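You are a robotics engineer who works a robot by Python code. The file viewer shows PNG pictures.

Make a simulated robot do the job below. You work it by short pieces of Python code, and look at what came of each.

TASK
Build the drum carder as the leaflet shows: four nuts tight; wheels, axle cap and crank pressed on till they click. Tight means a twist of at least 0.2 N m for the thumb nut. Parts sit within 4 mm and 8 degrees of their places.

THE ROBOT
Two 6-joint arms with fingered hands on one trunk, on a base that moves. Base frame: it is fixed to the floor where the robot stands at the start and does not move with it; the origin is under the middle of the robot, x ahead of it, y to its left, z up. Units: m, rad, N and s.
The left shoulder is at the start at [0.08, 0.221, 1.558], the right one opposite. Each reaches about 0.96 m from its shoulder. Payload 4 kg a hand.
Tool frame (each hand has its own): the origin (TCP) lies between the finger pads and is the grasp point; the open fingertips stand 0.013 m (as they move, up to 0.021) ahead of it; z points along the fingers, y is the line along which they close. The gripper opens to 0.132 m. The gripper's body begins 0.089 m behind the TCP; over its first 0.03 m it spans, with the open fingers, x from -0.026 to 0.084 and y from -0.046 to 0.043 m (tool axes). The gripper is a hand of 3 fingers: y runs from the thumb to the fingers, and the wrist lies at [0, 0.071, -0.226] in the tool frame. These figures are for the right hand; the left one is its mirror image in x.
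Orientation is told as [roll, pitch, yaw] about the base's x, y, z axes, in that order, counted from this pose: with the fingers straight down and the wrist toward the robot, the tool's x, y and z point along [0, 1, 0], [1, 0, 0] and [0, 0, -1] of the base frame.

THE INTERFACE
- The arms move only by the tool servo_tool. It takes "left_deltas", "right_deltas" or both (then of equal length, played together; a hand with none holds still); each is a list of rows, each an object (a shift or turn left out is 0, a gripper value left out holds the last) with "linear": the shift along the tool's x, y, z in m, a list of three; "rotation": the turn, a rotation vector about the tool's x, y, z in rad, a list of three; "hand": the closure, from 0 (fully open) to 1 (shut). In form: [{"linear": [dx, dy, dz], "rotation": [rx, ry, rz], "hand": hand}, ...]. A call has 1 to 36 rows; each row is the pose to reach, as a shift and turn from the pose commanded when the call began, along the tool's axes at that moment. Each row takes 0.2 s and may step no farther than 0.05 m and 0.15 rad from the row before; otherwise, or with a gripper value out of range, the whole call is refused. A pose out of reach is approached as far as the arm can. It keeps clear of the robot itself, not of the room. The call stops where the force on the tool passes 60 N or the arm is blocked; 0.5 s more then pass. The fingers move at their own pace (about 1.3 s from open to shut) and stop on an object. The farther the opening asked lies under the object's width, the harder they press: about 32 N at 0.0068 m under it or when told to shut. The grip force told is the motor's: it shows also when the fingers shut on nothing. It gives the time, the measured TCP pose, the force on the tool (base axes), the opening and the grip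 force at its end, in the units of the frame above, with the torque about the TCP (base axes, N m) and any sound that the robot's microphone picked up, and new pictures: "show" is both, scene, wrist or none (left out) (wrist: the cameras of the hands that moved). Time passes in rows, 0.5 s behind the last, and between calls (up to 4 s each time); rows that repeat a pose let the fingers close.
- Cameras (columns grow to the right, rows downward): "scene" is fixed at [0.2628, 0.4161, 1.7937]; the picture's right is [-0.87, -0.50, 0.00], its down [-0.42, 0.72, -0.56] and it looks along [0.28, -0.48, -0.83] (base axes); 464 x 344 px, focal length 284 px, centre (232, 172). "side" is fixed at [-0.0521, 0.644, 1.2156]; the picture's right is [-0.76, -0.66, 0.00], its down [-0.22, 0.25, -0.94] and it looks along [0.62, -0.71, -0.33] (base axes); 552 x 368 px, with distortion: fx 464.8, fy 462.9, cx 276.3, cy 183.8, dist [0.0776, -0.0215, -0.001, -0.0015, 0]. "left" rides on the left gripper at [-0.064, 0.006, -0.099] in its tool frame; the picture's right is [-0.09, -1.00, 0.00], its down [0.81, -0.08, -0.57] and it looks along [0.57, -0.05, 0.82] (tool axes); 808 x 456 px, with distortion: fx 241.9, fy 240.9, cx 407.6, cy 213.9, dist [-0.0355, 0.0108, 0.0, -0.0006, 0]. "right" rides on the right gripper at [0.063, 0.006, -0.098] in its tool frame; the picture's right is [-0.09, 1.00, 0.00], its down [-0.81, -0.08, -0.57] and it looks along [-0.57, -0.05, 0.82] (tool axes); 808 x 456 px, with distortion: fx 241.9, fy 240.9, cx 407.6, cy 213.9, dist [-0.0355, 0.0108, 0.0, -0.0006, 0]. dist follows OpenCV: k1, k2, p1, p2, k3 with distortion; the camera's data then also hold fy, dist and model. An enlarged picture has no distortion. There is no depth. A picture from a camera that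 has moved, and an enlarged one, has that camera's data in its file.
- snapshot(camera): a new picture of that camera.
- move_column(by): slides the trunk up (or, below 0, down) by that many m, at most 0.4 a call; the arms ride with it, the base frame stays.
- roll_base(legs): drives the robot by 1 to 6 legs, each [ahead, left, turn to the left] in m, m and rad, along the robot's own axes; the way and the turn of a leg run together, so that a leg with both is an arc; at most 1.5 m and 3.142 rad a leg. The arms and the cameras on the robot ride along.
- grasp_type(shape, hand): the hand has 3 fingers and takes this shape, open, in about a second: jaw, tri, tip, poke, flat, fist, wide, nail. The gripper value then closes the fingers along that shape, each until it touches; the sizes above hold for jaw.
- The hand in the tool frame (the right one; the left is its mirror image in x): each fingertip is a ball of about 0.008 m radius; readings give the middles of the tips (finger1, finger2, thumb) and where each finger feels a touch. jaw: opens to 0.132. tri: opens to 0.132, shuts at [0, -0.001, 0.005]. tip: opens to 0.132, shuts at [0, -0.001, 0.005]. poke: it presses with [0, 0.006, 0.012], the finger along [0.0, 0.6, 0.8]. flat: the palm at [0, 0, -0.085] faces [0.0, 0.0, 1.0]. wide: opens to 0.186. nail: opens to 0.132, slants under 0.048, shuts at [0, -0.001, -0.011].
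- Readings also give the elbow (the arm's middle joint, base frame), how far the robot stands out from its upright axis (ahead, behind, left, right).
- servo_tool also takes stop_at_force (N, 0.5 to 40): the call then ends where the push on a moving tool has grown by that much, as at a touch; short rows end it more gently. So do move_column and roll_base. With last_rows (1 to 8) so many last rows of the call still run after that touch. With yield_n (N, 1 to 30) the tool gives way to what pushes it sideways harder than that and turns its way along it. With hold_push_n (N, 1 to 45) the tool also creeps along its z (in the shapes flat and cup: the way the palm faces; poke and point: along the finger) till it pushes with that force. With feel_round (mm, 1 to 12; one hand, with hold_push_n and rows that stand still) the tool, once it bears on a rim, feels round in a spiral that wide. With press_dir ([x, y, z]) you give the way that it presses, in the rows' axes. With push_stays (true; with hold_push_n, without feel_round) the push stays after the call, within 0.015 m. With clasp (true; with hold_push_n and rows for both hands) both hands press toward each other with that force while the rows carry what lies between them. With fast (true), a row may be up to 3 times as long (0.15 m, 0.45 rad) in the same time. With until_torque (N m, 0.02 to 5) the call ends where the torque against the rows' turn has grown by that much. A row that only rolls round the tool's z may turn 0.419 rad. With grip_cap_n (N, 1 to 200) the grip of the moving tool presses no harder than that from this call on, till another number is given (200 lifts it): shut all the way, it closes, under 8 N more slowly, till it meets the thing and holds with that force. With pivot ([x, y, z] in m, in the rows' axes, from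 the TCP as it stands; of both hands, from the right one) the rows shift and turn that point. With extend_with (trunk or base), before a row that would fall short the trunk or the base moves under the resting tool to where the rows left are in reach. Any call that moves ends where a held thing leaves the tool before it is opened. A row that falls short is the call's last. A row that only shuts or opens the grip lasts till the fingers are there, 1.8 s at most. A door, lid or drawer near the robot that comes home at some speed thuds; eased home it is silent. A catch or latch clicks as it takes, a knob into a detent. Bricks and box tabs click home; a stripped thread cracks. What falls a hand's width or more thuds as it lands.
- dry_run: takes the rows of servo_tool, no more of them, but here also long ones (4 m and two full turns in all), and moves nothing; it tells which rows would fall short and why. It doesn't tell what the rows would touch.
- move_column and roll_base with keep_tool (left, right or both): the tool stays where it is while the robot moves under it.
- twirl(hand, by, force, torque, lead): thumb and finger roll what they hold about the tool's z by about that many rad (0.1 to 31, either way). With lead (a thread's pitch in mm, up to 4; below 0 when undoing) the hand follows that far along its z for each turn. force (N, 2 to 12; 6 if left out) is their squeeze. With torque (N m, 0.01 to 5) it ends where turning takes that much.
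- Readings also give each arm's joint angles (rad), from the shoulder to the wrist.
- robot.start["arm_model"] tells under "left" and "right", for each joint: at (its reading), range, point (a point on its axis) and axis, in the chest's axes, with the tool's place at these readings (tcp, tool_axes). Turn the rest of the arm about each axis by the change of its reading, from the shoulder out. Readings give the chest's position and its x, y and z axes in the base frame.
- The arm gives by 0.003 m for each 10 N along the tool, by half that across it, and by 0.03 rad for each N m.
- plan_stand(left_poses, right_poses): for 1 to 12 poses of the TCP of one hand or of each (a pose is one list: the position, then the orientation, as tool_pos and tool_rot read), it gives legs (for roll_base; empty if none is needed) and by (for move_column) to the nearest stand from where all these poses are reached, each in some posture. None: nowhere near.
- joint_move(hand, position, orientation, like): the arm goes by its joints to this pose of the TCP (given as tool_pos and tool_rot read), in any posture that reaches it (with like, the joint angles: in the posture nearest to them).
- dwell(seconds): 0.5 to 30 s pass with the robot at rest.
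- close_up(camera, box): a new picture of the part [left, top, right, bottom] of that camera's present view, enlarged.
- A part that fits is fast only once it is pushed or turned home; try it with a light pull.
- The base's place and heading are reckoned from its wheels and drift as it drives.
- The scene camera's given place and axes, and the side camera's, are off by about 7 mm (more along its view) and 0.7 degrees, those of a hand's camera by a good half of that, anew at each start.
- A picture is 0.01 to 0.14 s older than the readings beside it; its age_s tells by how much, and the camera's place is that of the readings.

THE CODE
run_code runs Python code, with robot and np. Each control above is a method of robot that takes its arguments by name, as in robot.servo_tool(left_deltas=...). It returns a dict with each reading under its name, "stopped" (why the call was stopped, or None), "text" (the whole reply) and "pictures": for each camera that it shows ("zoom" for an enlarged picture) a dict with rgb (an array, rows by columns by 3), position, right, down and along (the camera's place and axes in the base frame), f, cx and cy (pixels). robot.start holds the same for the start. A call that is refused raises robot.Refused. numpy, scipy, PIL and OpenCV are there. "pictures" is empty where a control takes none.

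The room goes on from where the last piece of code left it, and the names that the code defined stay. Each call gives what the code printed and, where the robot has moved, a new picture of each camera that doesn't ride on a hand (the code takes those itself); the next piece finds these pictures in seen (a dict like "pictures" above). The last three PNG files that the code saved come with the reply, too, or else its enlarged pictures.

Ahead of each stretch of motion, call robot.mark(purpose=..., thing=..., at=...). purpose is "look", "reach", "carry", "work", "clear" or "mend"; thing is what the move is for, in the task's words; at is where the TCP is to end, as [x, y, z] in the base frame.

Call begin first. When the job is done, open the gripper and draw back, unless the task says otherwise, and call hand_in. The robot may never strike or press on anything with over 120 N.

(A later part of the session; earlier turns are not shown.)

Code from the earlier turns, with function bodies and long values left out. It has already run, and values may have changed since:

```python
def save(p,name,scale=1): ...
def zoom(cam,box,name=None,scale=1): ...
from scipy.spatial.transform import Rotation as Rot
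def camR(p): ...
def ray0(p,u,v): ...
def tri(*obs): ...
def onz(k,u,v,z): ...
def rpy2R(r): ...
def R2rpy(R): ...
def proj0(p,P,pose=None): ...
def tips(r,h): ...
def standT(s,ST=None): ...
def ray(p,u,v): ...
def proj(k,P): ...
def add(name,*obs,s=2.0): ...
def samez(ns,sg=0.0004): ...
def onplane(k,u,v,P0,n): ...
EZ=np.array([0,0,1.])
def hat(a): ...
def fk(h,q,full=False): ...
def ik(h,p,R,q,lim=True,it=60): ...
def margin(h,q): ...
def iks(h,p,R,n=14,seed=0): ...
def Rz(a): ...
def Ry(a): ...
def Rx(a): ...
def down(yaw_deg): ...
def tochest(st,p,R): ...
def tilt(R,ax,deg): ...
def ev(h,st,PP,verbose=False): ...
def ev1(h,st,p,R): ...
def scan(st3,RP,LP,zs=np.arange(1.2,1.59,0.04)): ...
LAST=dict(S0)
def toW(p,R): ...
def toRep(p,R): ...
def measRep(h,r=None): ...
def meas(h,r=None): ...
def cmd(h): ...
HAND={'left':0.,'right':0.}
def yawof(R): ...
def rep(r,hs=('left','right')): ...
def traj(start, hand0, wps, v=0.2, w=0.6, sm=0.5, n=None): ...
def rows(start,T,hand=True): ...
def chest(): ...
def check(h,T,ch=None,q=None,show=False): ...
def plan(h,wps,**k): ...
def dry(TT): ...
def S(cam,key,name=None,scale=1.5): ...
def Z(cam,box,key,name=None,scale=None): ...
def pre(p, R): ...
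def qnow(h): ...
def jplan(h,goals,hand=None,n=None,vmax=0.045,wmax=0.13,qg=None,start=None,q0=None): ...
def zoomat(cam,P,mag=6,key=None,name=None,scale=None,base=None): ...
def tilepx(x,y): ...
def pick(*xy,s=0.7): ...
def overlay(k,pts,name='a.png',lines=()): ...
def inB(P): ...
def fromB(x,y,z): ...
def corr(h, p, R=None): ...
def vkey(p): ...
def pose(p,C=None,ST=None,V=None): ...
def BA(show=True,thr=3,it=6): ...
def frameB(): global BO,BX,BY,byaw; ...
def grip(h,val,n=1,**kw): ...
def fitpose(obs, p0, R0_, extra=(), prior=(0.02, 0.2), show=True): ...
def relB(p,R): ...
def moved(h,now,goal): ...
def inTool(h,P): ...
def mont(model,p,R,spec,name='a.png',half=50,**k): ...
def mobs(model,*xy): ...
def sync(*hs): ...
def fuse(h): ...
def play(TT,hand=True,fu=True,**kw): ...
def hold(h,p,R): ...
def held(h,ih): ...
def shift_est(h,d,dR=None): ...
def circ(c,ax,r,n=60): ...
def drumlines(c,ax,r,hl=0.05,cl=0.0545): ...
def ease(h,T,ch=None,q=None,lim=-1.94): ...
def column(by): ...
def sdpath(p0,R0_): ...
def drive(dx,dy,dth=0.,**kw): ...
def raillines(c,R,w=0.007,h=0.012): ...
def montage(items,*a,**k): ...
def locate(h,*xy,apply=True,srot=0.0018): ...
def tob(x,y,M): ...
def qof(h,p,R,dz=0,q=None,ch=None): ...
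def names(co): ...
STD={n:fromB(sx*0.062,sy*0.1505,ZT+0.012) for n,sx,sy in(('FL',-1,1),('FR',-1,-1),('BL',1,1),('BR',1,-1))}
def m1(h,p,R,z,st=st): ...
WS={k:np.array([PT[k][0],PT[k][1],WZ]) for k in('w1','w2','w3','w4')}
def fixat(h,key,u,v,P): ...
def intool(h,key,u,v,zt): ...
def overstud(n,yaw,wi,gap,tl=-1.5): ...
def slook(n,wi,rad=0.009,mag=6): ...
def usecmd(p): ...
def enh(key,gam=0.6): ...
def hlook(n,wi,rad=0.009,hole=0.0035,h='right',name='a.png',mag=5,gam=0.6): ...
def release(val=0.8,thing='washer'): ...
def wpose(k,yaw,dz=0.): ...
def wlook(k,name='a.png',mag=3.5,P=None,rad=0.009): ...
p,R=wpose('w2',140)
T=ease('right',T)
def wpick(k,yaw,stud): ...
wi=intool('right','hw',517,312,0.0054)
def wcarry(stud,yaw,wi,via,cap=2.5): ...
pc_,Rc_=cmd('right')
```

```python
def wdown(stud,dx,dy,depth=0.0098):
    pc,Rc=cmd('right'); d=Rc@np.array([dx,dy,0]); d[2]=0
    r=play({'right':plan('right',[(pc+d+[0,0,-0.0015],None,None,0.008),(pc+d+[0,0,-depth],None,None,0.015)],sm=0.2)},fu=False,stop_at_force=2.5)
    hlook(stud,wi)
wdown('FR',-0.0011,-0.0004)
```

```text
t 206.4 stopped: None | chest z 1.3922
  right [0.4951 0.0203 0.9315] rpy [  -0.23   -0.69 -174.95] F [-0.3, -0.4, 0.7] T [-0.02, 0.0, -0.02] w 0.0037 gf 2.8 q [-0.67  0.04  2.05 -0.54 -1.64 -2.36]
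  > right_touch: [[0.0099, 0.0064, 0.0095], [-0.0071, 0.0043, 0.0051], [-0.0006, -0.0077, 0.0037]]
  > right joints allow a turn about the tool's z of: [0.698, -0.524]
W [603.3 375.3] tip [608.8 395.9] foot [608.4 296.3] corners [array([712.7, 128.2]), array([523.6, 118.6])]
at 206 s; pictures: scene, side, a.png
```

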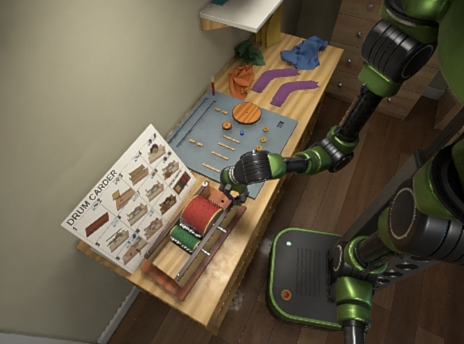

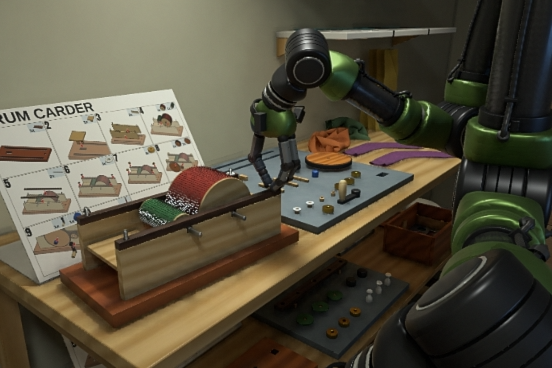

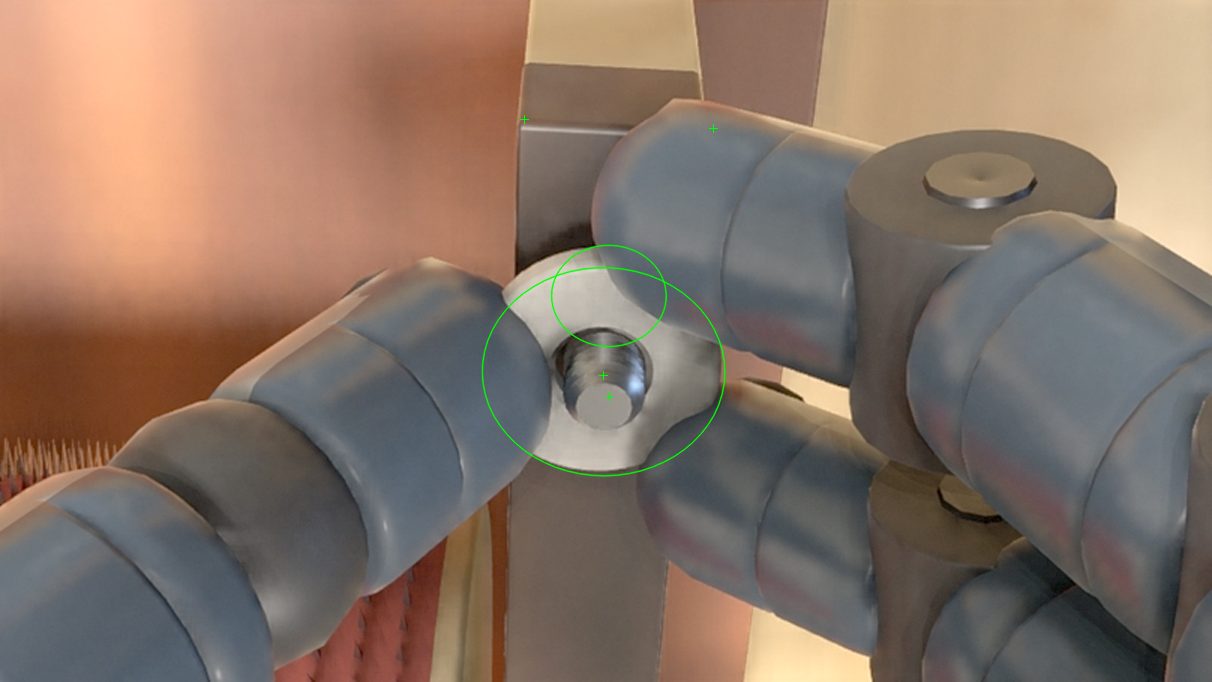

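```python
release()
pc_,Rc_=cmd('right'); p,R=wpose('w3',165)
T=plan('right',[(pc_+[0,0,0.022],None,None,0.08),(pc_+[0.012,-0.06,0.02],down(178)),(p+[0,0.015,0.07],R,0.8),(p+[0,0,0.045],R,0.8,0.12),(p+[0,0,0.018],R,0.8,0.08)],v=0.25,w=0.7)
T=ease('right',T); check('right',T)
robot.mark(purpose='reach',thing='washer',at=[float(x) for x in p])
r=play({'right':T}); wlook('w3')
zoomat('side',STD['FR'],name='c.png',scale=1.2)
```

```text
t 207.7 stopped: None | chest z 1.3922
  right [0.4953 0.0202 0.9316] rpy [  -0.23   -0.69 -174.95] F [0.1, -0.1, 0.1] T [0.01, 0.02, -0.01] w 0.0252 gf 0.0 q [-0.66  0.04  2.05 -0.54 -1.64 -2.36]
  > left_mean force: [-0.17, -0.04, 0.04]
  > right_mean force: [0.1, -0.1, 0.18]
  > right joints allow a turn about the tool's z of: [0.698, -0.524]
 check right 11 rows; margin(row,joint) (np.float64(0.325), 2, 4) max dq 0.09 ik err 0.0 q end [-0.26 -0.23  2.08 -0.52 -1.4  -2.28]
t 210.2 stopped: None | chest z 1.3922
  right [ 0.5357 -0.1503  0.8505] rpy [  0.17  -0.57 164.98] F [-0.6, 0.9, -0.3] T [0.01, -0.02, -0.02] w 0.025 gf 0.0 q [-0.28 -0.24  2.09 -0.53 -1.41 -2.27]
  > right joints allow a turn about the tool's z of: [0.873, -0.524]
pred px [526.6018 301.8461]
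at 210 s; pictures: scene, side, a.png, c.png
```

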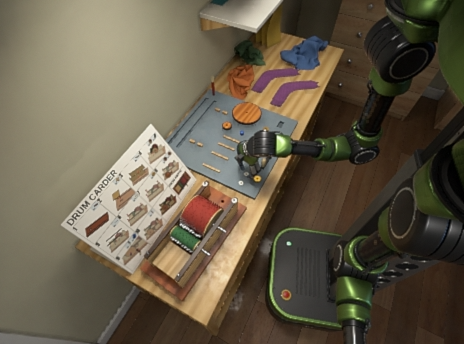

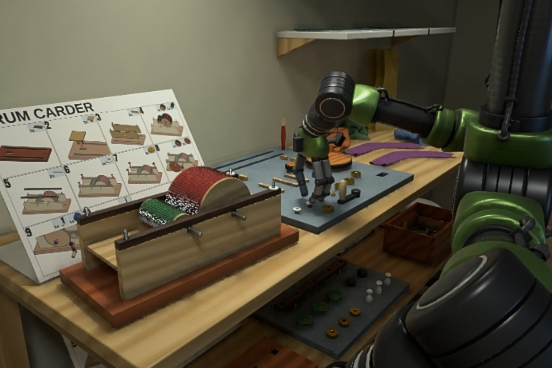

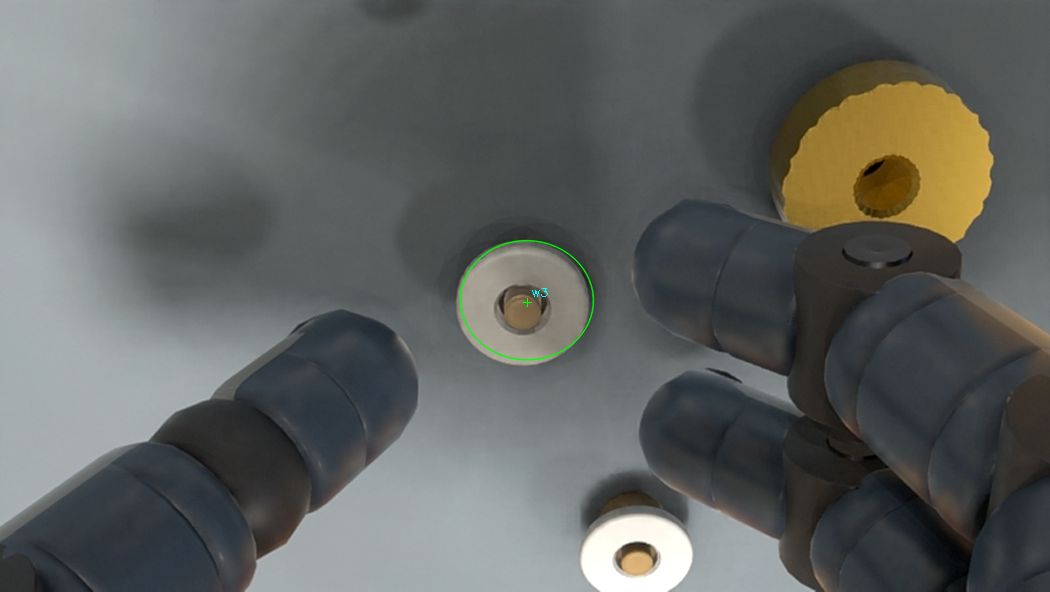

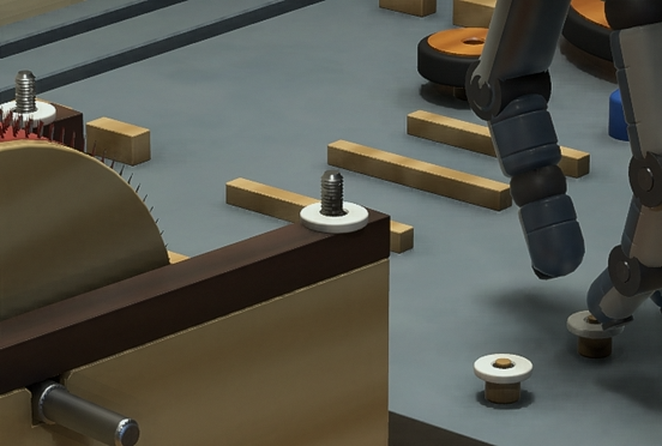

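```python
fixat('right','hw',522,307,WS['w3'])
p,R=wpose('w4',168)
robot.mark(purpose='reach',thing='washer',at=[float(x) for x in p])
r=play({'right':plan('right',[(p+[0,0,0.018],R,0.8),(p+[0,0,0.014],R,0.8,0.03)],v=0.1,sm=0.3)}); wlook('w4')
```

```text
shift est mm [-0.9 -0.5  0. ]
t 211.7 stopped: None | chest z 1.3922
  right [ 0.5343 -0.1017  0.8474] rpy [  0.    -0.86 168.02] F [0.5, 0.2, -1.0] T [-0.04, -0.03, -0.03] w 0.025 gf 0.0 q [-0.39 -0.16  2.01 -0.55 -1.44 -2.22]
  > right joints allow a turn about the tool's z of: [0.873, -0.698]
pred px [512.4995 298.7325]
at 212 s; pictures: scene, side, a.png
```

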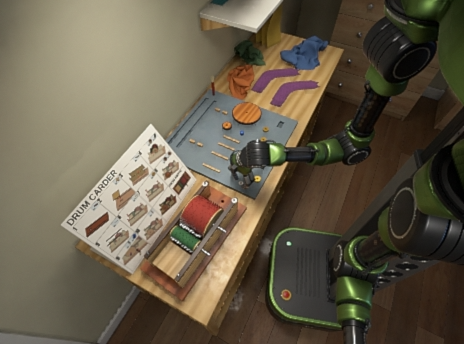

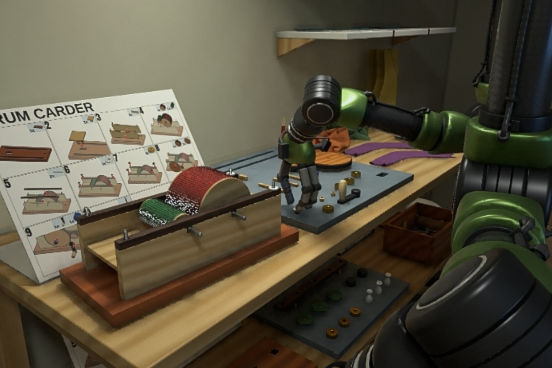

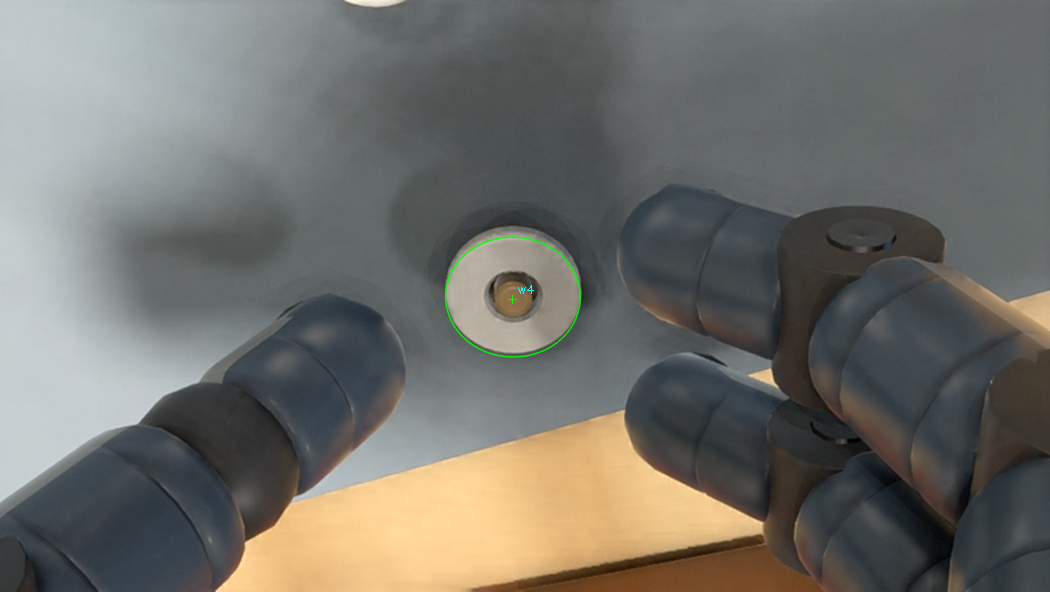

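```python
def wpick(k,yaw,stud,val=0.95):
    p,R=wpose(k,yaw)
    r=play({'right':plan('right',[(p+[0,0,0.008],R,None,0.025),(p+[0,0,-0.0005],R,None,0.015)],sm=0.2)},stop_at_force=2,fu=False)
    pc,Rc=cmd('right'); p1=pc+[0,0,0.0002 if r['stopped'] else 0]
    r=play({'right':[(p1,Rc,val),(p1,Rc,val)]},fu=False,grip_cap_n=4); print(LAST['right_fingertips'])
    robot.mark(purpose='carry',thing='washer',at=[float(x) for x in STD[stud]+[0,0,0.014]])
    r=play({'right':plan('right',[(p1+[0,0,0.012],Rc,None)],v=0.03,sm=0.3)},fu=False); print(LAST['right_fingertips'])
    pc,Rc=cmd('right'); wlook('in hand',mag=5,P=pc+Rc@np.array([0,-0.0015,0.0054]))
fixat('right','hw',513,296,WS['w4'])
wpick('w4',168,'BL')
```

```text
shift est mm [0.2 0.4 0. ]
t 213.7 stopped: stopped in row 6 (right hand): the force on the tool changed by as much as was asked; the commanded pose now lies on the row's line, as far along as the tool got | chest z 1.3922
  right [ 0.5344 -0.1022  0.8337] rpy [  0.    -0.8  168.02] F [-0.5, -0.2, 1.0] T [0.03, -0.03, 0.05] w 0.0254 gf 0.0 q [-0.39 -0.17  1.98 -0.55 -1.4  -2.2 ]
  > right_touch: [-, -, [-0.0006, -0.024, 0.0149]]
  > right joints allow a turn about the tool's z of: [0.873, -0.698]
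  > stopped in row 6 (right hand): the force on the tool changed by as much as was asked; the commanded pose now lies on the row's line, as far along as the tool got
  (on line) [ 0.533  -0.1016  0.8337]
t 214.9 stopped: None | chest z 1.3922
  right [ 0.5347 -0.1021  0.834 ] rpy [  0.    -0.86 168.02] F [2.9, 0.1, 0.0] T [-0.05, -0.02, -0.01] w 0.0111 gf 4.0 q [-0.39 -0.17  1.98 -0.55 -1.4  -2.2 ]
  > right_touch: [[0.0069, 0.0074, 0.0048], [-0.0063, 0.0067, 0.0049], [-0.0004, -0.0067, 0.0039]]
  > right joints allow a turn about the tool's z of: [0.873, -0.698]
[[0.0127, 0.0121, 0.0042], [-0.0121, 0.0112, 0.0049], [0.0002, -0.0139, 0.0039]]
t 216.0 stopped: None | chest z 1.3922
  right [ 0.5336 -0.1033  0.8442] rpy [  0.    -0.86 168.02] F [0.1, -0.2, -0.2] T [-0.02, 0.02, 0.01] w 0.01 gf 4.7 q [-0.39 -0.16  2.01 -0.55 -1.43 -2.22]
  > right_touch: [[0.007, 0.0074, 0.0062], [-0.0071, 0.0067, 0.0047], [0.0002, -0.0054, 0.005]]
  > right joints allow a turn about the tool's z of: [0.873, -0.698]
[[0.0111, 0.0118, 0.0046], [-0.0121, 0.0112, 0.0049], [-0.0001, -0.0134, 0.0031]]
pred px [526.2599 287.8513]
at 216 s; pictures: scene, side, a.png
```

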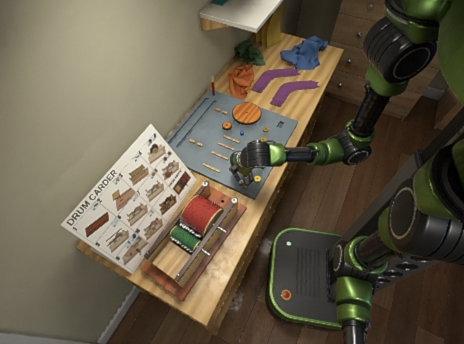

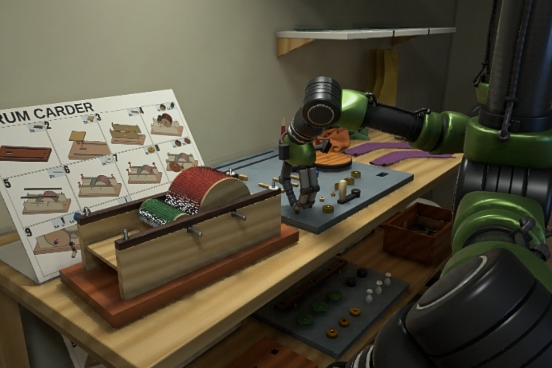

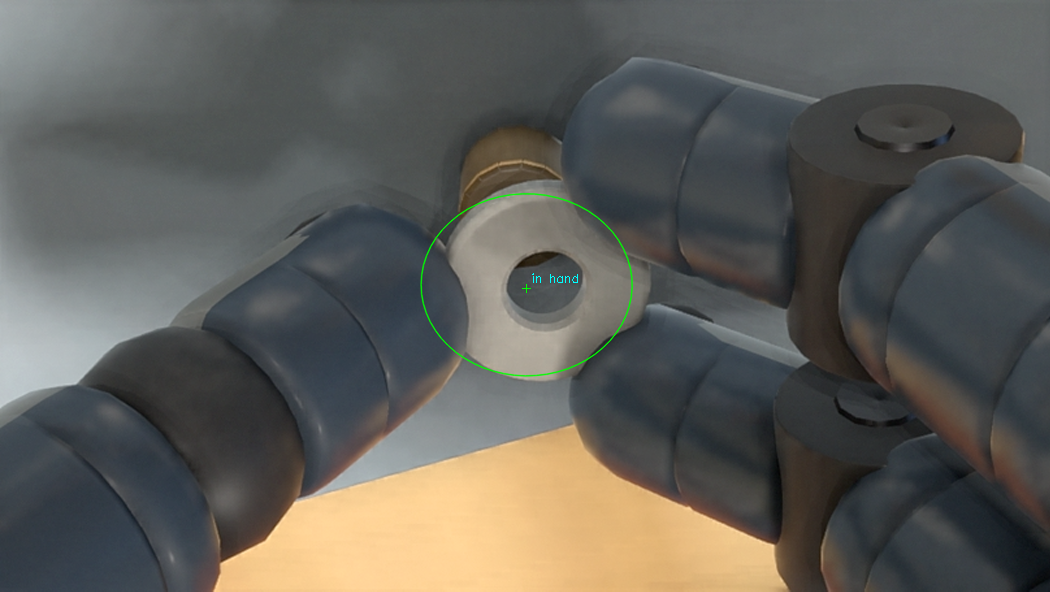

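```python
wi=intool('right','hw',544,290,0.0054); print(wi)
pc_,Rc_=cmd('right')
via=[(pc_+[0.004,0.005,0.06],down(172),None,0.15),(np.array([0.555,-0.04,0.975]),down(184)),(np.array([0.585,0.09,1.0]),down(196)),(STD['BL']+[-0.012,-0.06,0.06],down(205))]
p,R=overstud('BL',207,wi,0.0053,tl=-0.7)
check('right',plan('right',via+[(p+[0,0,0.02],R,None,0.12),(p,R,None,0.05),(p-[0,0,0.011],R,None,0.05)],v=0.22,w=0.7))
```

```text
[-0.0003 -0.      0.0054]
 check right 20 rows; margin(row,joint) (np.float64(0.296), 19, 2) max dq 0.19 ik err 0.0 q end [-0.68  1.08  0.33 -0.46 -0.86 -2.37]
at 216 s; pictures: none, as the robot has not moved
```

```python
wcarry('BL',207,wi,via,cap=4)
```

```text
check right 19 rows; margin(row,joint) (np.float64(0.357), 5, 4) max dq 0.19 ik err 0.0 q end [-0.68  1.04  0.44 -0.44 -0.93 -2.41]
t 221.0 stopped: None | chest z 1.3913
  right [0.6363 0.3115 0.9423] rpy [   0.4    -0.69 -153.01] F [-0.2, -0.7, -0.3] T [0.01, -0.03, -0.05] w 0.0108 gf 4.2 q [-0.68  1.    0.54 -0.43 -0.98 -2.43]
  > right_touch: [[0.0069, 0.0071, 0.0052], [-0.007, 0.0065, 0.0051], [0.0003, -0.0055, 0.0041]]
  > right joints allow a turn about the tool's z of: [0.175, -0.349]
[[0.0112, 0.0118, 0.0041], [-0.0121, 0.0112, 0.0049], [-0.0001, -0.0134, 0.0031]]
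W [622.8 379. ] tip [618.1 346.8] foot [617.  258.3] corners [array([619.2, 422.3]), array([472.5, 364.4])]
at 221 s; pictures: scene, side, a.png
```

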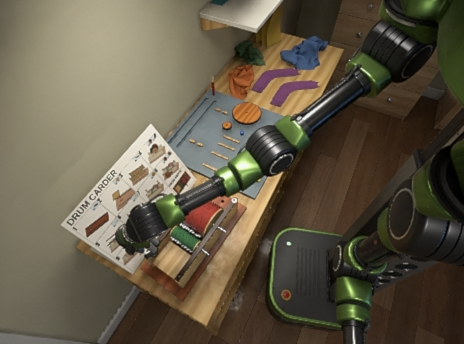

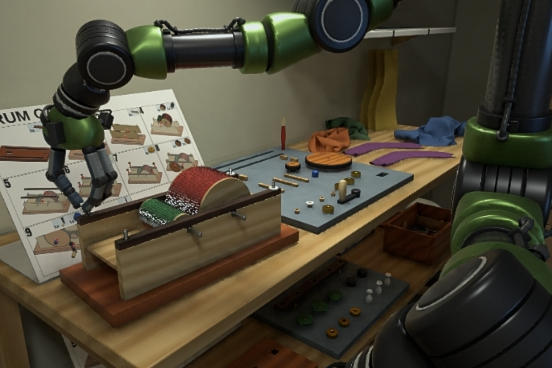

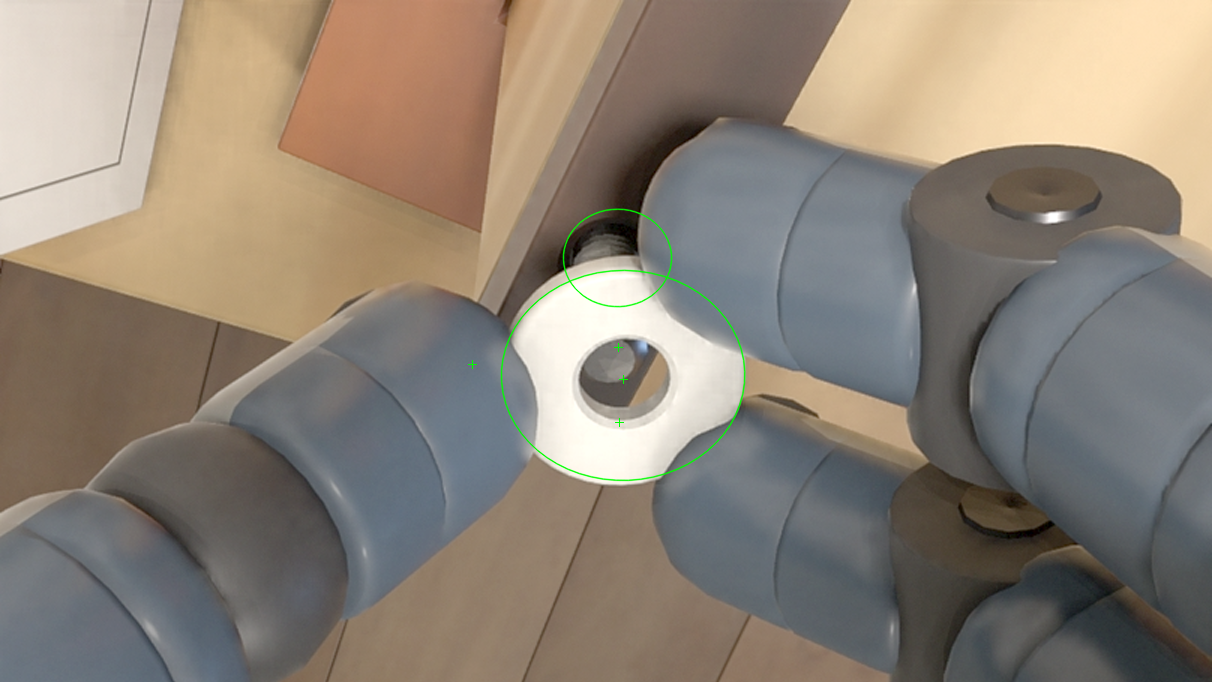

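```python
wdown('BL',-0.0005,-0.00065,depth=0.0095)
```

```text
t 222.4 stopped: None | chest z 1.3913
  right [0.6367 0.314  0.9324] rpy [   0.4    -0.69 -153.01] F [0.4, -1.3, 0.5] T [0.02, 0.04, 0.05] w 0.0108 gf 3.8 q [-0.68  1.02  0.47 -0.45 -0.93 -2.4 ]
  > right_touch: [[0.0074, 0.0072, 0.005], [-0.0065, 0.0067, 0.0047], [0.0, -0.0053, 0.003]]
  > right joints allow a turn about the tool's z of: [0.0, -0.349]
W [608.  356.6] tip [612.5 383.4] foot [610.5 284.7] corners [array([612.4, 454.6]), array([457.7, 394.9])]
at 222 s; pictures: scene, side, a.png
```

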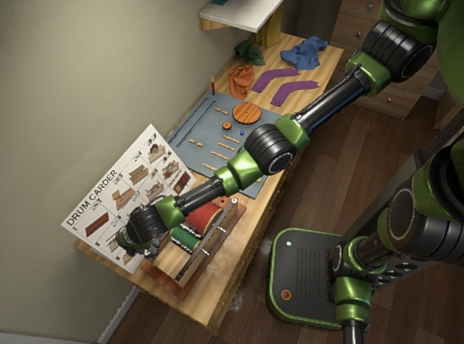

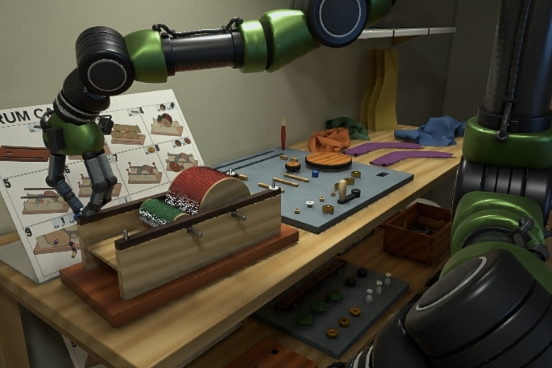

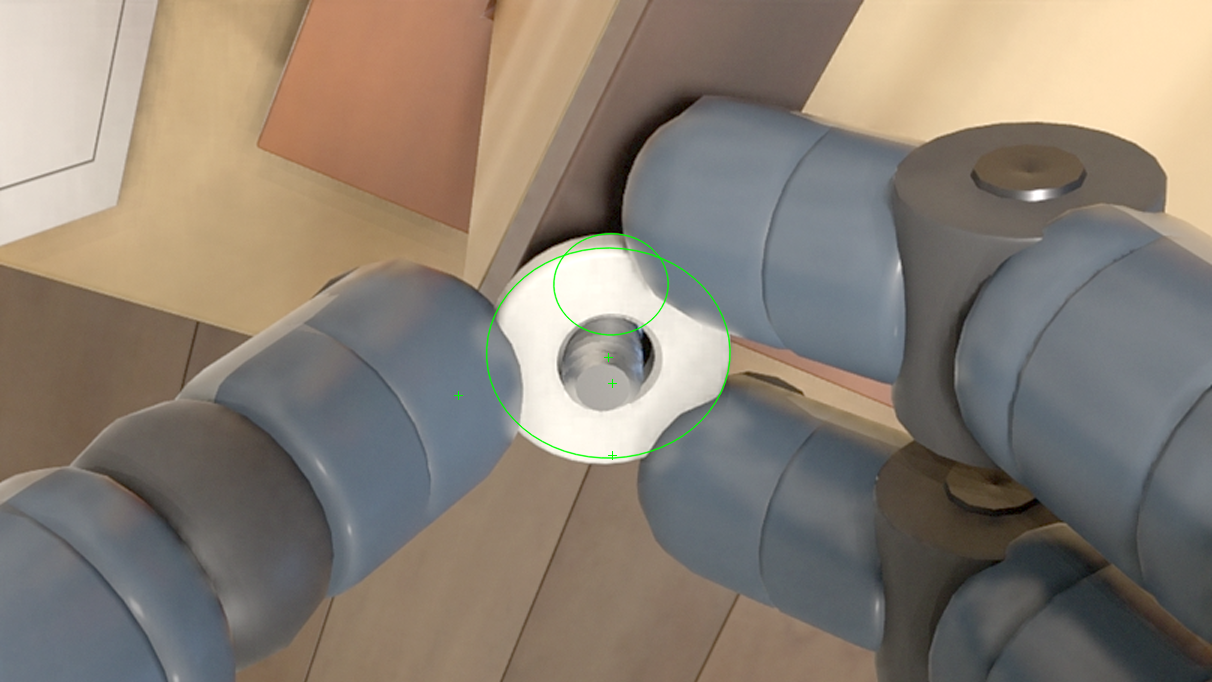

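```python
release()
pc_,Rc_=cmd('right'); p,R=wpose('w3',122)
T=plan('right',[(pc_+[0,0,0.025],None,None,0.08),(np.array([0.615,0.22,0.99]),down(200)),(np.array([0.585,0.09,1.0]),down(183)),(np.array([0.555,-0.045,0.975]),down(155)),(p+[0,0.01,0.07],down(126),0.8),(p+[0,0,0.045],R,0.8,0.12),(p+[0,0,0.016],R,0.8,0.08)],v=0.25,w=0.75)
T=ease('right',T); check('right',T)
robot.mark(purpose='reach',thing='washer',at=[float(x) for x in p])
r=play({'right':T}); wlook('w3')
zoomat('side',STD['BL'],name='c.png',scale=1.2)
```

```text
t 223.7 stopped: None | chest z 1.3913
  right [0.6366 0.3139 0.9323] rpy [   0.4    -0.69 -153.01] F [0.5, -0.2, -0.5] T [0.03, 0.0, -0.04] w 0.027 gf 0.0 q [-0.68  1.02  0.47 -0.45 -0.93 -2.4 ]
  > left_mean force: [0.08, -0.07, -0.06]
  > right_mean force: [-0.2, -0.18, -0.05]
  > right joints allow a turn about the tool's z of: [0.0, -0.349]
 check right 19 rows; margin(row,joint) (np.float64(0.067), 13, 4) max dq 0.29 ik err 0.0 q end [-0.31 -0.1   1.96 -0.71 -1.86 -1.67]
t 228.6 stopped: None | chest z 1.3913
  right [ 0.5372 -0.1488  0.8478] rpy [ -0.06  -0.8  122.07] F [0.4, -0.2, 0.0] T [-0.03, 0.03, 0.01] w 0.0265 gf 0.0 q [-0.31 -0.1   1.96 -0.71 -1.86 -1.66]
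  > right joints allow a turn about the tool's z of: [0.175, -1.396]
pred px [517.2844 309.3356]
at 229 s; pictures: scene, side, a.png, c.png
```

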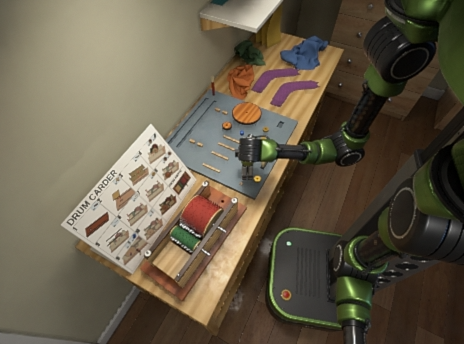

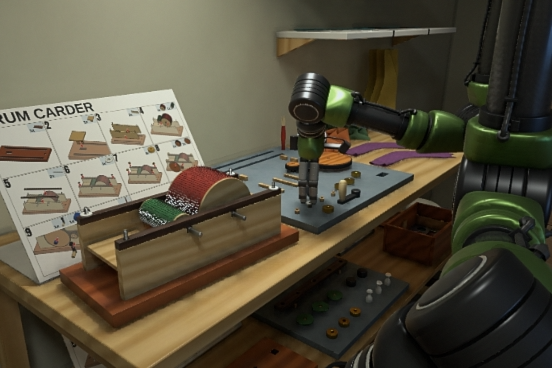

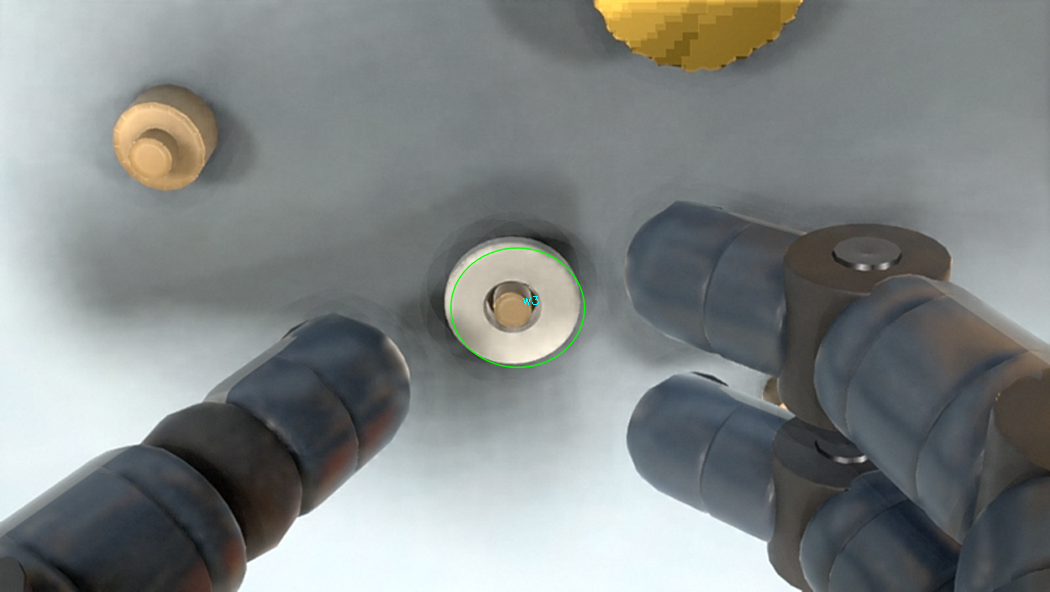

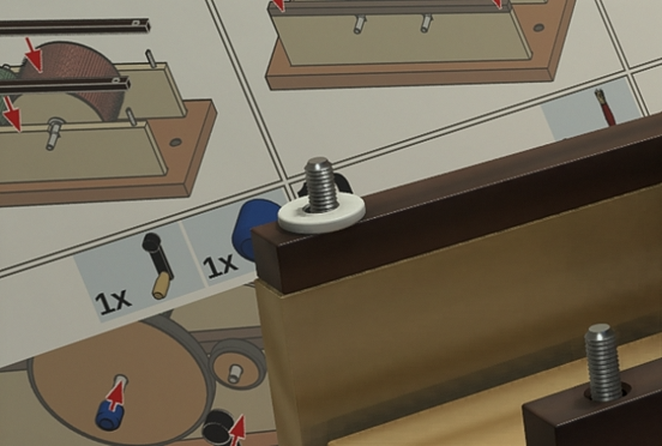

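```python
fixat('right','hw',512,306,WS['w3'])
wpick('w3',122,'FL')
```

```text
shift est mm [0.1 0.9 0. ]
t 230.5 stopped: stopped in row 6 (right hand): the force on the tool changed by as much as was asked; the commanded pose now lies on the row's line, as far along as the tool got | chest z 1.3913
  right [ 0.5339 -0.1487  0.8338] rpy [ -0.06  -0.69 122.07] F [-0.1, -0.2, 2.1] T [-0.03, -0.04, 0.01] w 0.0269 gf 0.1 q [-0.32 -0.11  1.92 -0.71 -1.83 -1.63]
  > right_touch: [-, -, [0.001, -0.024, 0.0141]]
  > right joints allow a turn about the tool's z of: [0.175, -1.396]
  > stopped in row 6 (right hand): the force on the tool changed by as much as was asked; the commanded pose now lies on the row's line, as far along as the tool got
  (on line) [ 0.5351 -0.1481  0.8338]
t 231.8 stopped: None | chest z 1.3913
  right [ 0.5361 -0.1513  0.8336] rpy [ -0.06  -0.8  122.07] F [1.5, -2.6, 0.1] T [0.01, -0.01, 0.03] w 0.012 gf 3.8 q [-0.31 -0.11  1.92 -0.7  -1.83 -1.64]
  > right_touch: [[0.0062, 0.0084, 0.005], [-0.006, 0.0059, 0.0038], [0.0, -0.0069, 0.0044]]
  > right joints allow a turn about the tool's z of: [0.175, -1.396]
[[0.0121, 0.0137, 0.0043], [-0.0121, 0.0109, 0.0046], [-0.0003, -0.0134, 0.0043]]
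t 233.2 stopped: None | chest z 1.3913
  right [ 0.5357 -0.1498  0.8453] rpy [ -0.06  -0.8  122.07] F [-0.4, -0.1, -0.1] T [0.01, 0.03, -0.01] w 0.0095 gf 2.8 q [-0.31 -0.1   1.95 -0.71 -1.86 -1.66]
  > right_touch: [[0.0087, 0.0099, 0.0046], [-0.0063, 0.007, 0.0057], [0.0008, -0.0065, 0.0048]]
  > right joints allow a turn about the tool's z of: [0.175, -1.222]
[[0.0121, 0.0137, 0.0043], [-0.0113, 0.011, 0.0051], [-0.0003, -0.013, 0.003]]
pred px [526.3164 301.0257]
at 233 s; pictures: scene, side, a.png
```

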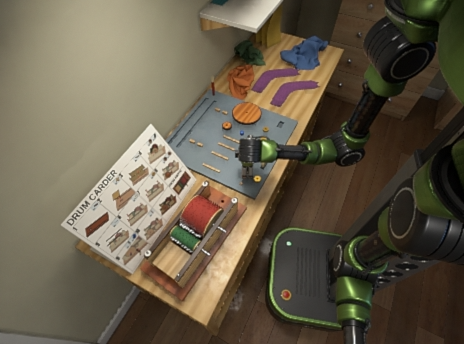

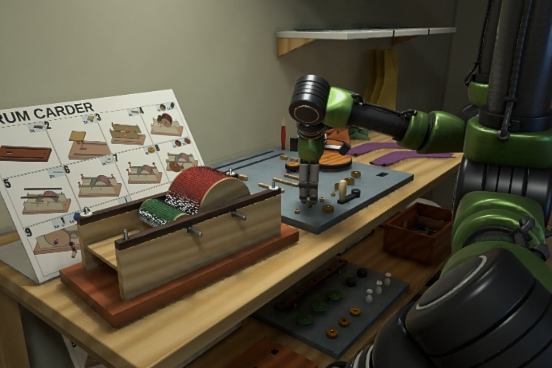

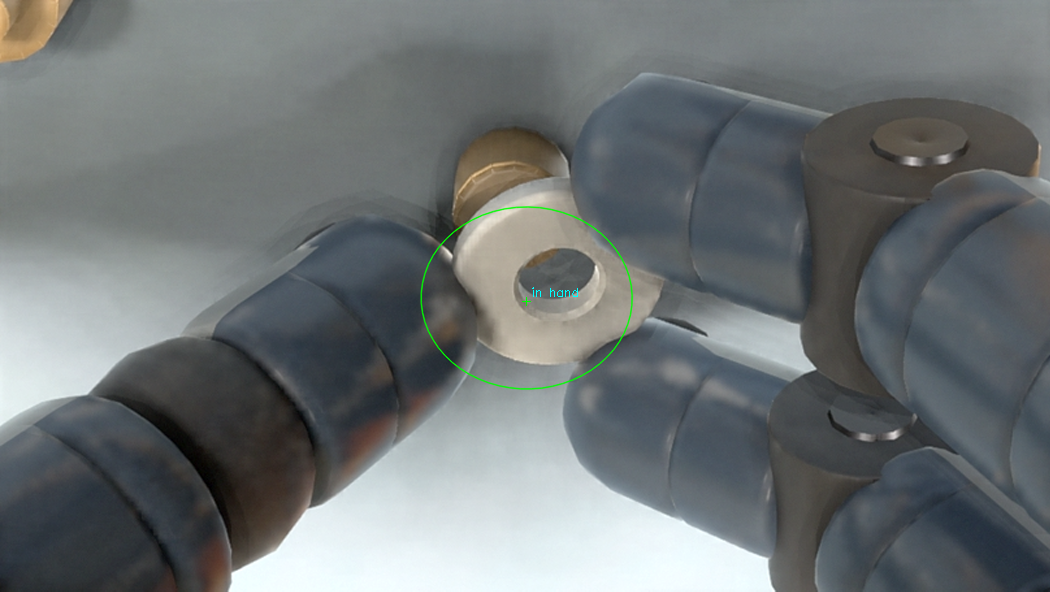

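```python
wi=intool('right','hw',559,283,0.0054); print(wi)
pc_,Rc_=cmd('right')
via=[(pc_+[0,0.003,0.05],down(130),None,0.15),(np.array([0.53,-0.05,0.972]),down(168)),(np.array([0.51,0.11,0.995]),down(186)),(STD['FL']+[-0.003,-0.07,0.055],down(192))]
wcarry('FL',192,wi,via,cap=4)
```

```text
[0.0015 0.0014 0.0054]
 check right 22 rows; margin(row,joint) (np.float64(0.131), 2, 4) max dq 0.16 ik err 0.0 q end [-0.87  0.84  0.83 -0.59 -1.32 -2.07]
t 234.7 stopped: stopped in row 6 (right hand): the held thing left the tool; the commanded pose is now the measured one | chest z 1.3913
  right [ 0.5326 -0.1308  0.9036] rpy [  0.29   0.   135.76] F [0.1, -0.6, -0.5] T [0.01, 0.03, 0.0] w 0.0061 gf 0.0 q [-0.37 -0.08  2.1  -0.74 -1.87 -1.92]
  > right joints allow a turn about the tool's z of: [0.175, -1.047]
  > stopped in row 6 (right hand): the held thing left the tool; the commanded pose is now the measured one
  (resynced)
[[0.0116, 0.0117, 0.0065], [-0.0113, 0.011, 0.0051], [-0.0001, -0.0131, 0.0045]]
W [-870.7 -729.2] tip [1402.3  963.1] foot [1303.7  844.3] corners [array([1374. ,  854.8]), array([1271.2,  875.7])]
at 235 s; pictures: scene, side, a.png
```

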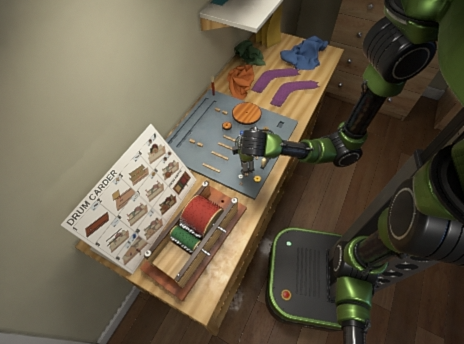

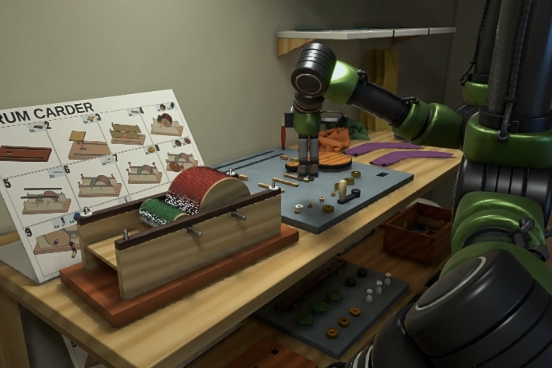

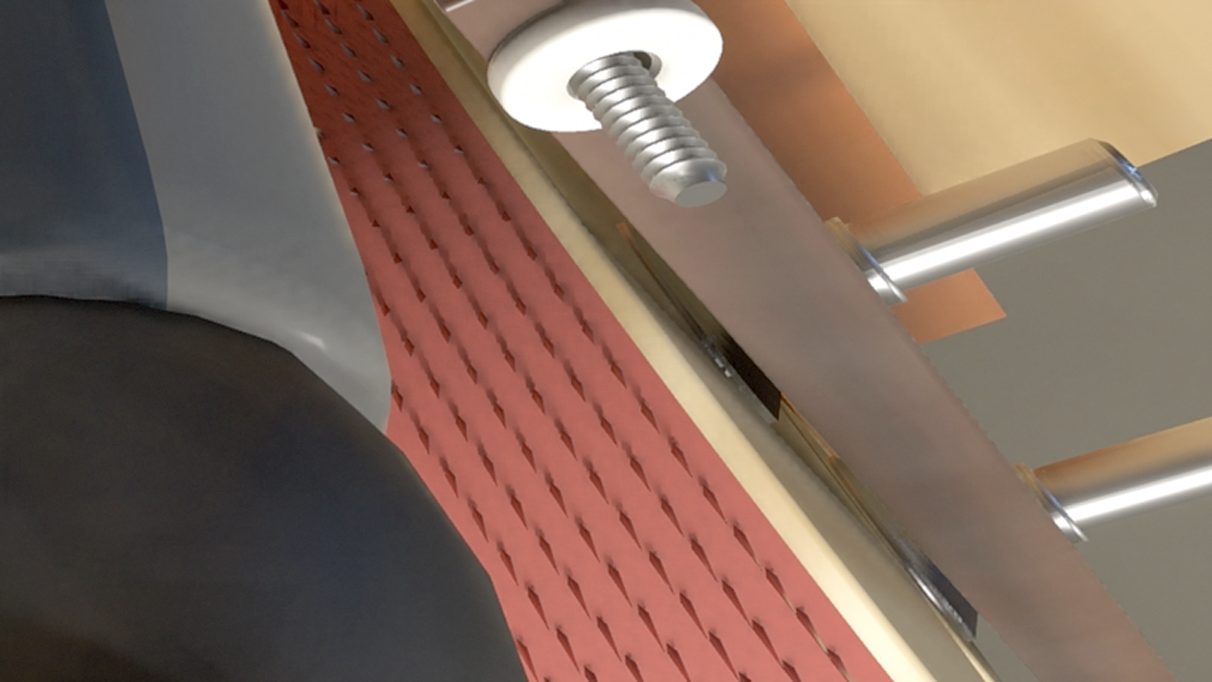

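```python
P=np.array([0.535,-0.115,0.82])
zoomat('side',P,key='ds',name='a.png',scale=2); zoomat('scene',P,key='dc',name='b.png',scale=2.2)
z=zoomat('right',P,mag=2.5,key='dh',scale=1.4,name='c.png'); usecmd(z)
print(r['text'])
```

```text
time_s: 228.6
left_tool_pos: [0.0672, 0.4063, 0.8254]
left_tool_rot: [0.004, 0.003, -3.004]
left_force: [0.0, -0.3, 0.2]
left_torque: [-0.02, 0.01, -0.02]
left_grip_width: 0.1033
left_gripper_force: 0.0
left_shape: jaw
left_fingertips: [[-0.0126, 0.0621, 0.0049], [0.012, 0.0604, 0.0051], [-0.0006, -0.0618, 0.0044]]
left_joint angles: [1.487, -0.223, 0.0, 2.004, 0.721, -1.822, 1.604]
left_elbow: [0.0879, 0.0654, 1.0182]
right_tool_pos: [0.5345, -0.1467, 0.8478]
right_tool_rot: [-0.001, -0.014, 2.129]
right_force: [0.4, -0.2, 0.0]
right_torque: [-0.03, 0.03, 0.01]
right_grip_width: 0.0265
right_gripper_force: 0.0
right_shape: jaw
right_fingertips: [[0.012, 0.022, 0.0064], [-0.0122, 0.0206, 0.0046], [-0.0001, -0.0228, 0.0036]]
right_joint angles: [-0.314, -0.101, 0.0, 1.96, -0.714, -1.864, -1.665]
right_elbow: [0.23, -0.3063, 1.016]
right joints allow a turn about the tool's z of: [0.175, -1.396]
trunk travel left (down, up): [-0.644, 0.196]
robot x, y, heading: [0.0775, -0.1234, 0.364]
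stands out: [0.454, 0.29, 0.591, 0.31]
chest position: [0.0804, -0.1225, 1.3913]
chest axes: [[0.9354, 0.3535, -0.001], [-0.3535, 0.9354, -0.0005], [0.0007, 0.0008, 1.0]]
at 235 s; pictures: a.png, b.png, c.png
```

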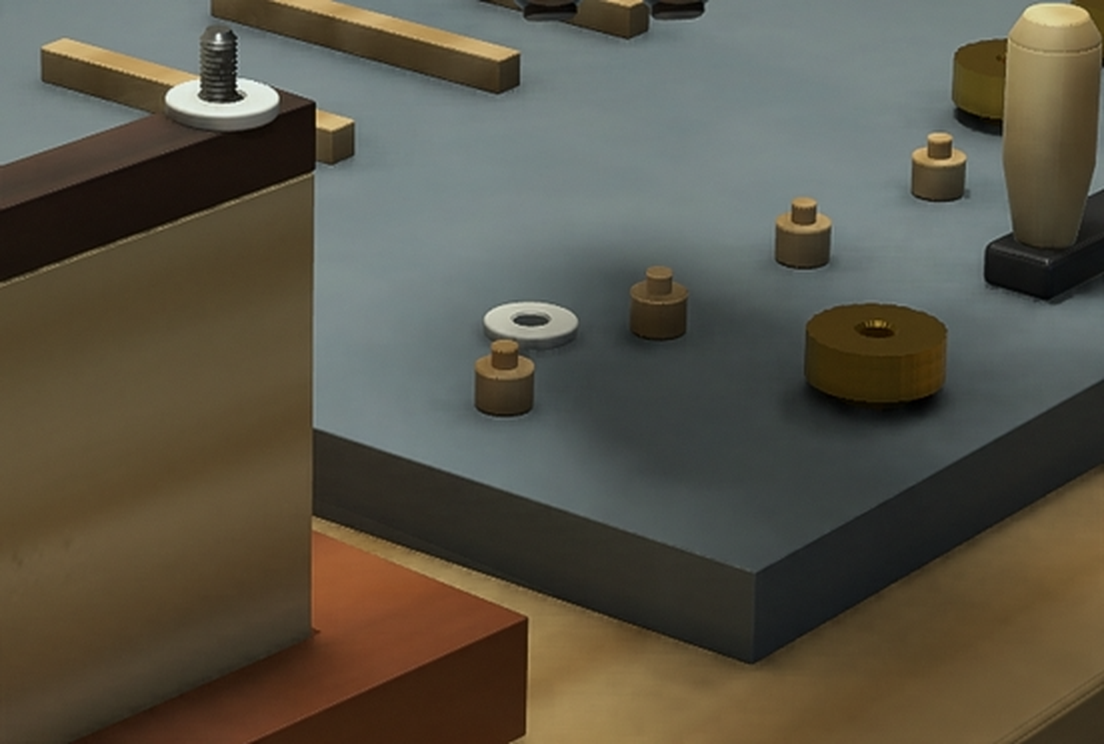

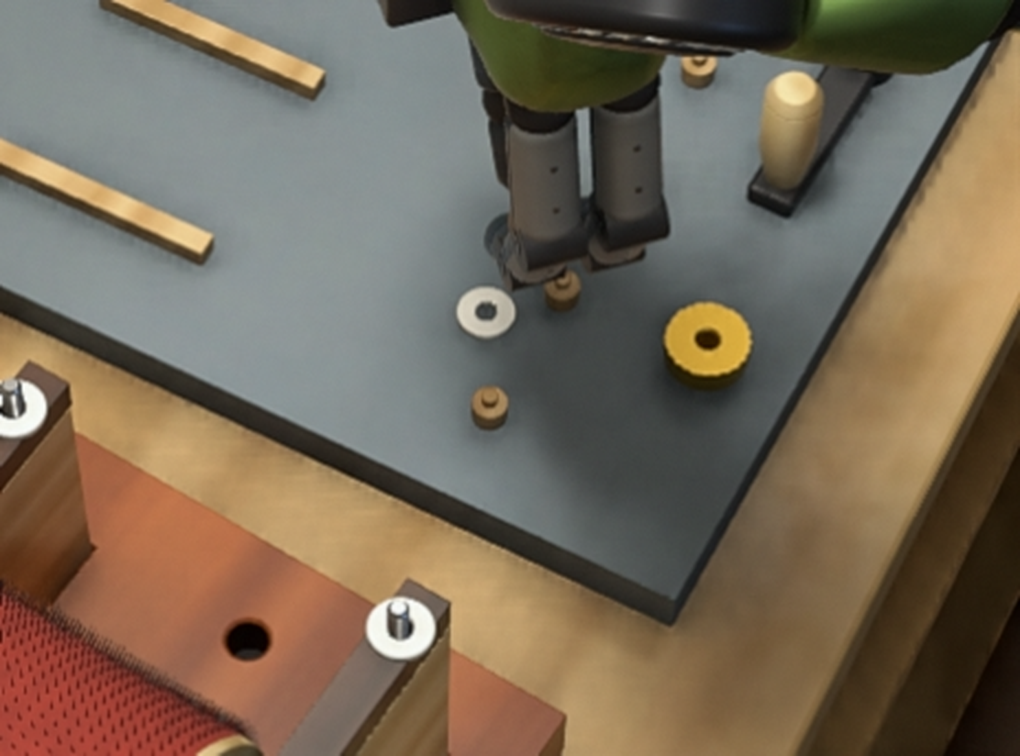

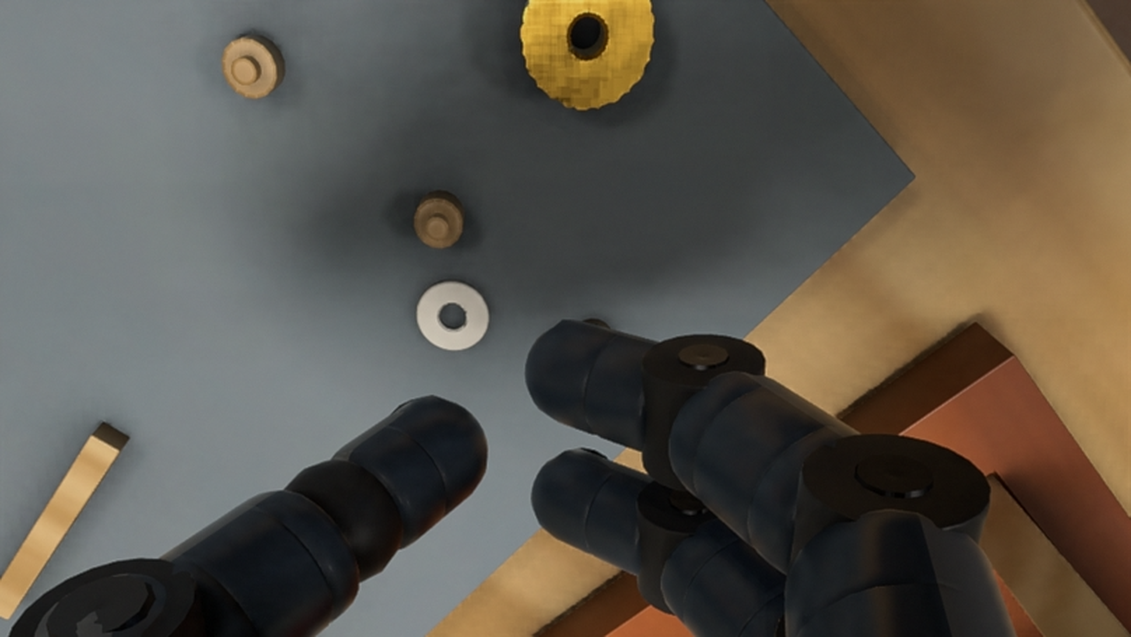

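```python
res=tri(('ds',531,320),('dc',486,311)); print(res)
WD=res[0]; print('hand',onz('dh',453,315,WD[2]))
robot.mark(purpose='mend',thing='washer',at=[float(WD[0]),float(WD[1]),0.822])
r=robot.grasp_type(shape='nail',hand='right'); rep(r,['right']); HAND['right']=0.0; print(LAST['right_fingertips'])
S('right','h1','a.png',1.5); zoomat('side',cmd('right')[0]+[0,0,0.02],mag=3,name='b.png',scale=1.6)
```

```text
(array([ 0.5536, -0.133 ,  0.8198]), [0.0, 0.0])
hand [ 0.5514 -0.137   0.8198]
t 235.6 stopped: None | chest z 1.3913
  right [ 0.5325 -0.1311  0.9033] rpy [  0.17   0.11 135.53] F [0.2, 0.7, -0.2] T [0.04, 0.01, 0.0] w 0.1313 gf 0.0 q [-0.37 -0.08  2.1  -0.74 -1.87 -1.92]
[[0.0129, 0.0697, 0.0067], [-0.0106, 0.069, 0.0075], [0.0, -0.0695, 0.0065]]
at 236 s; pictures: scene, side, a.png, b.png
```

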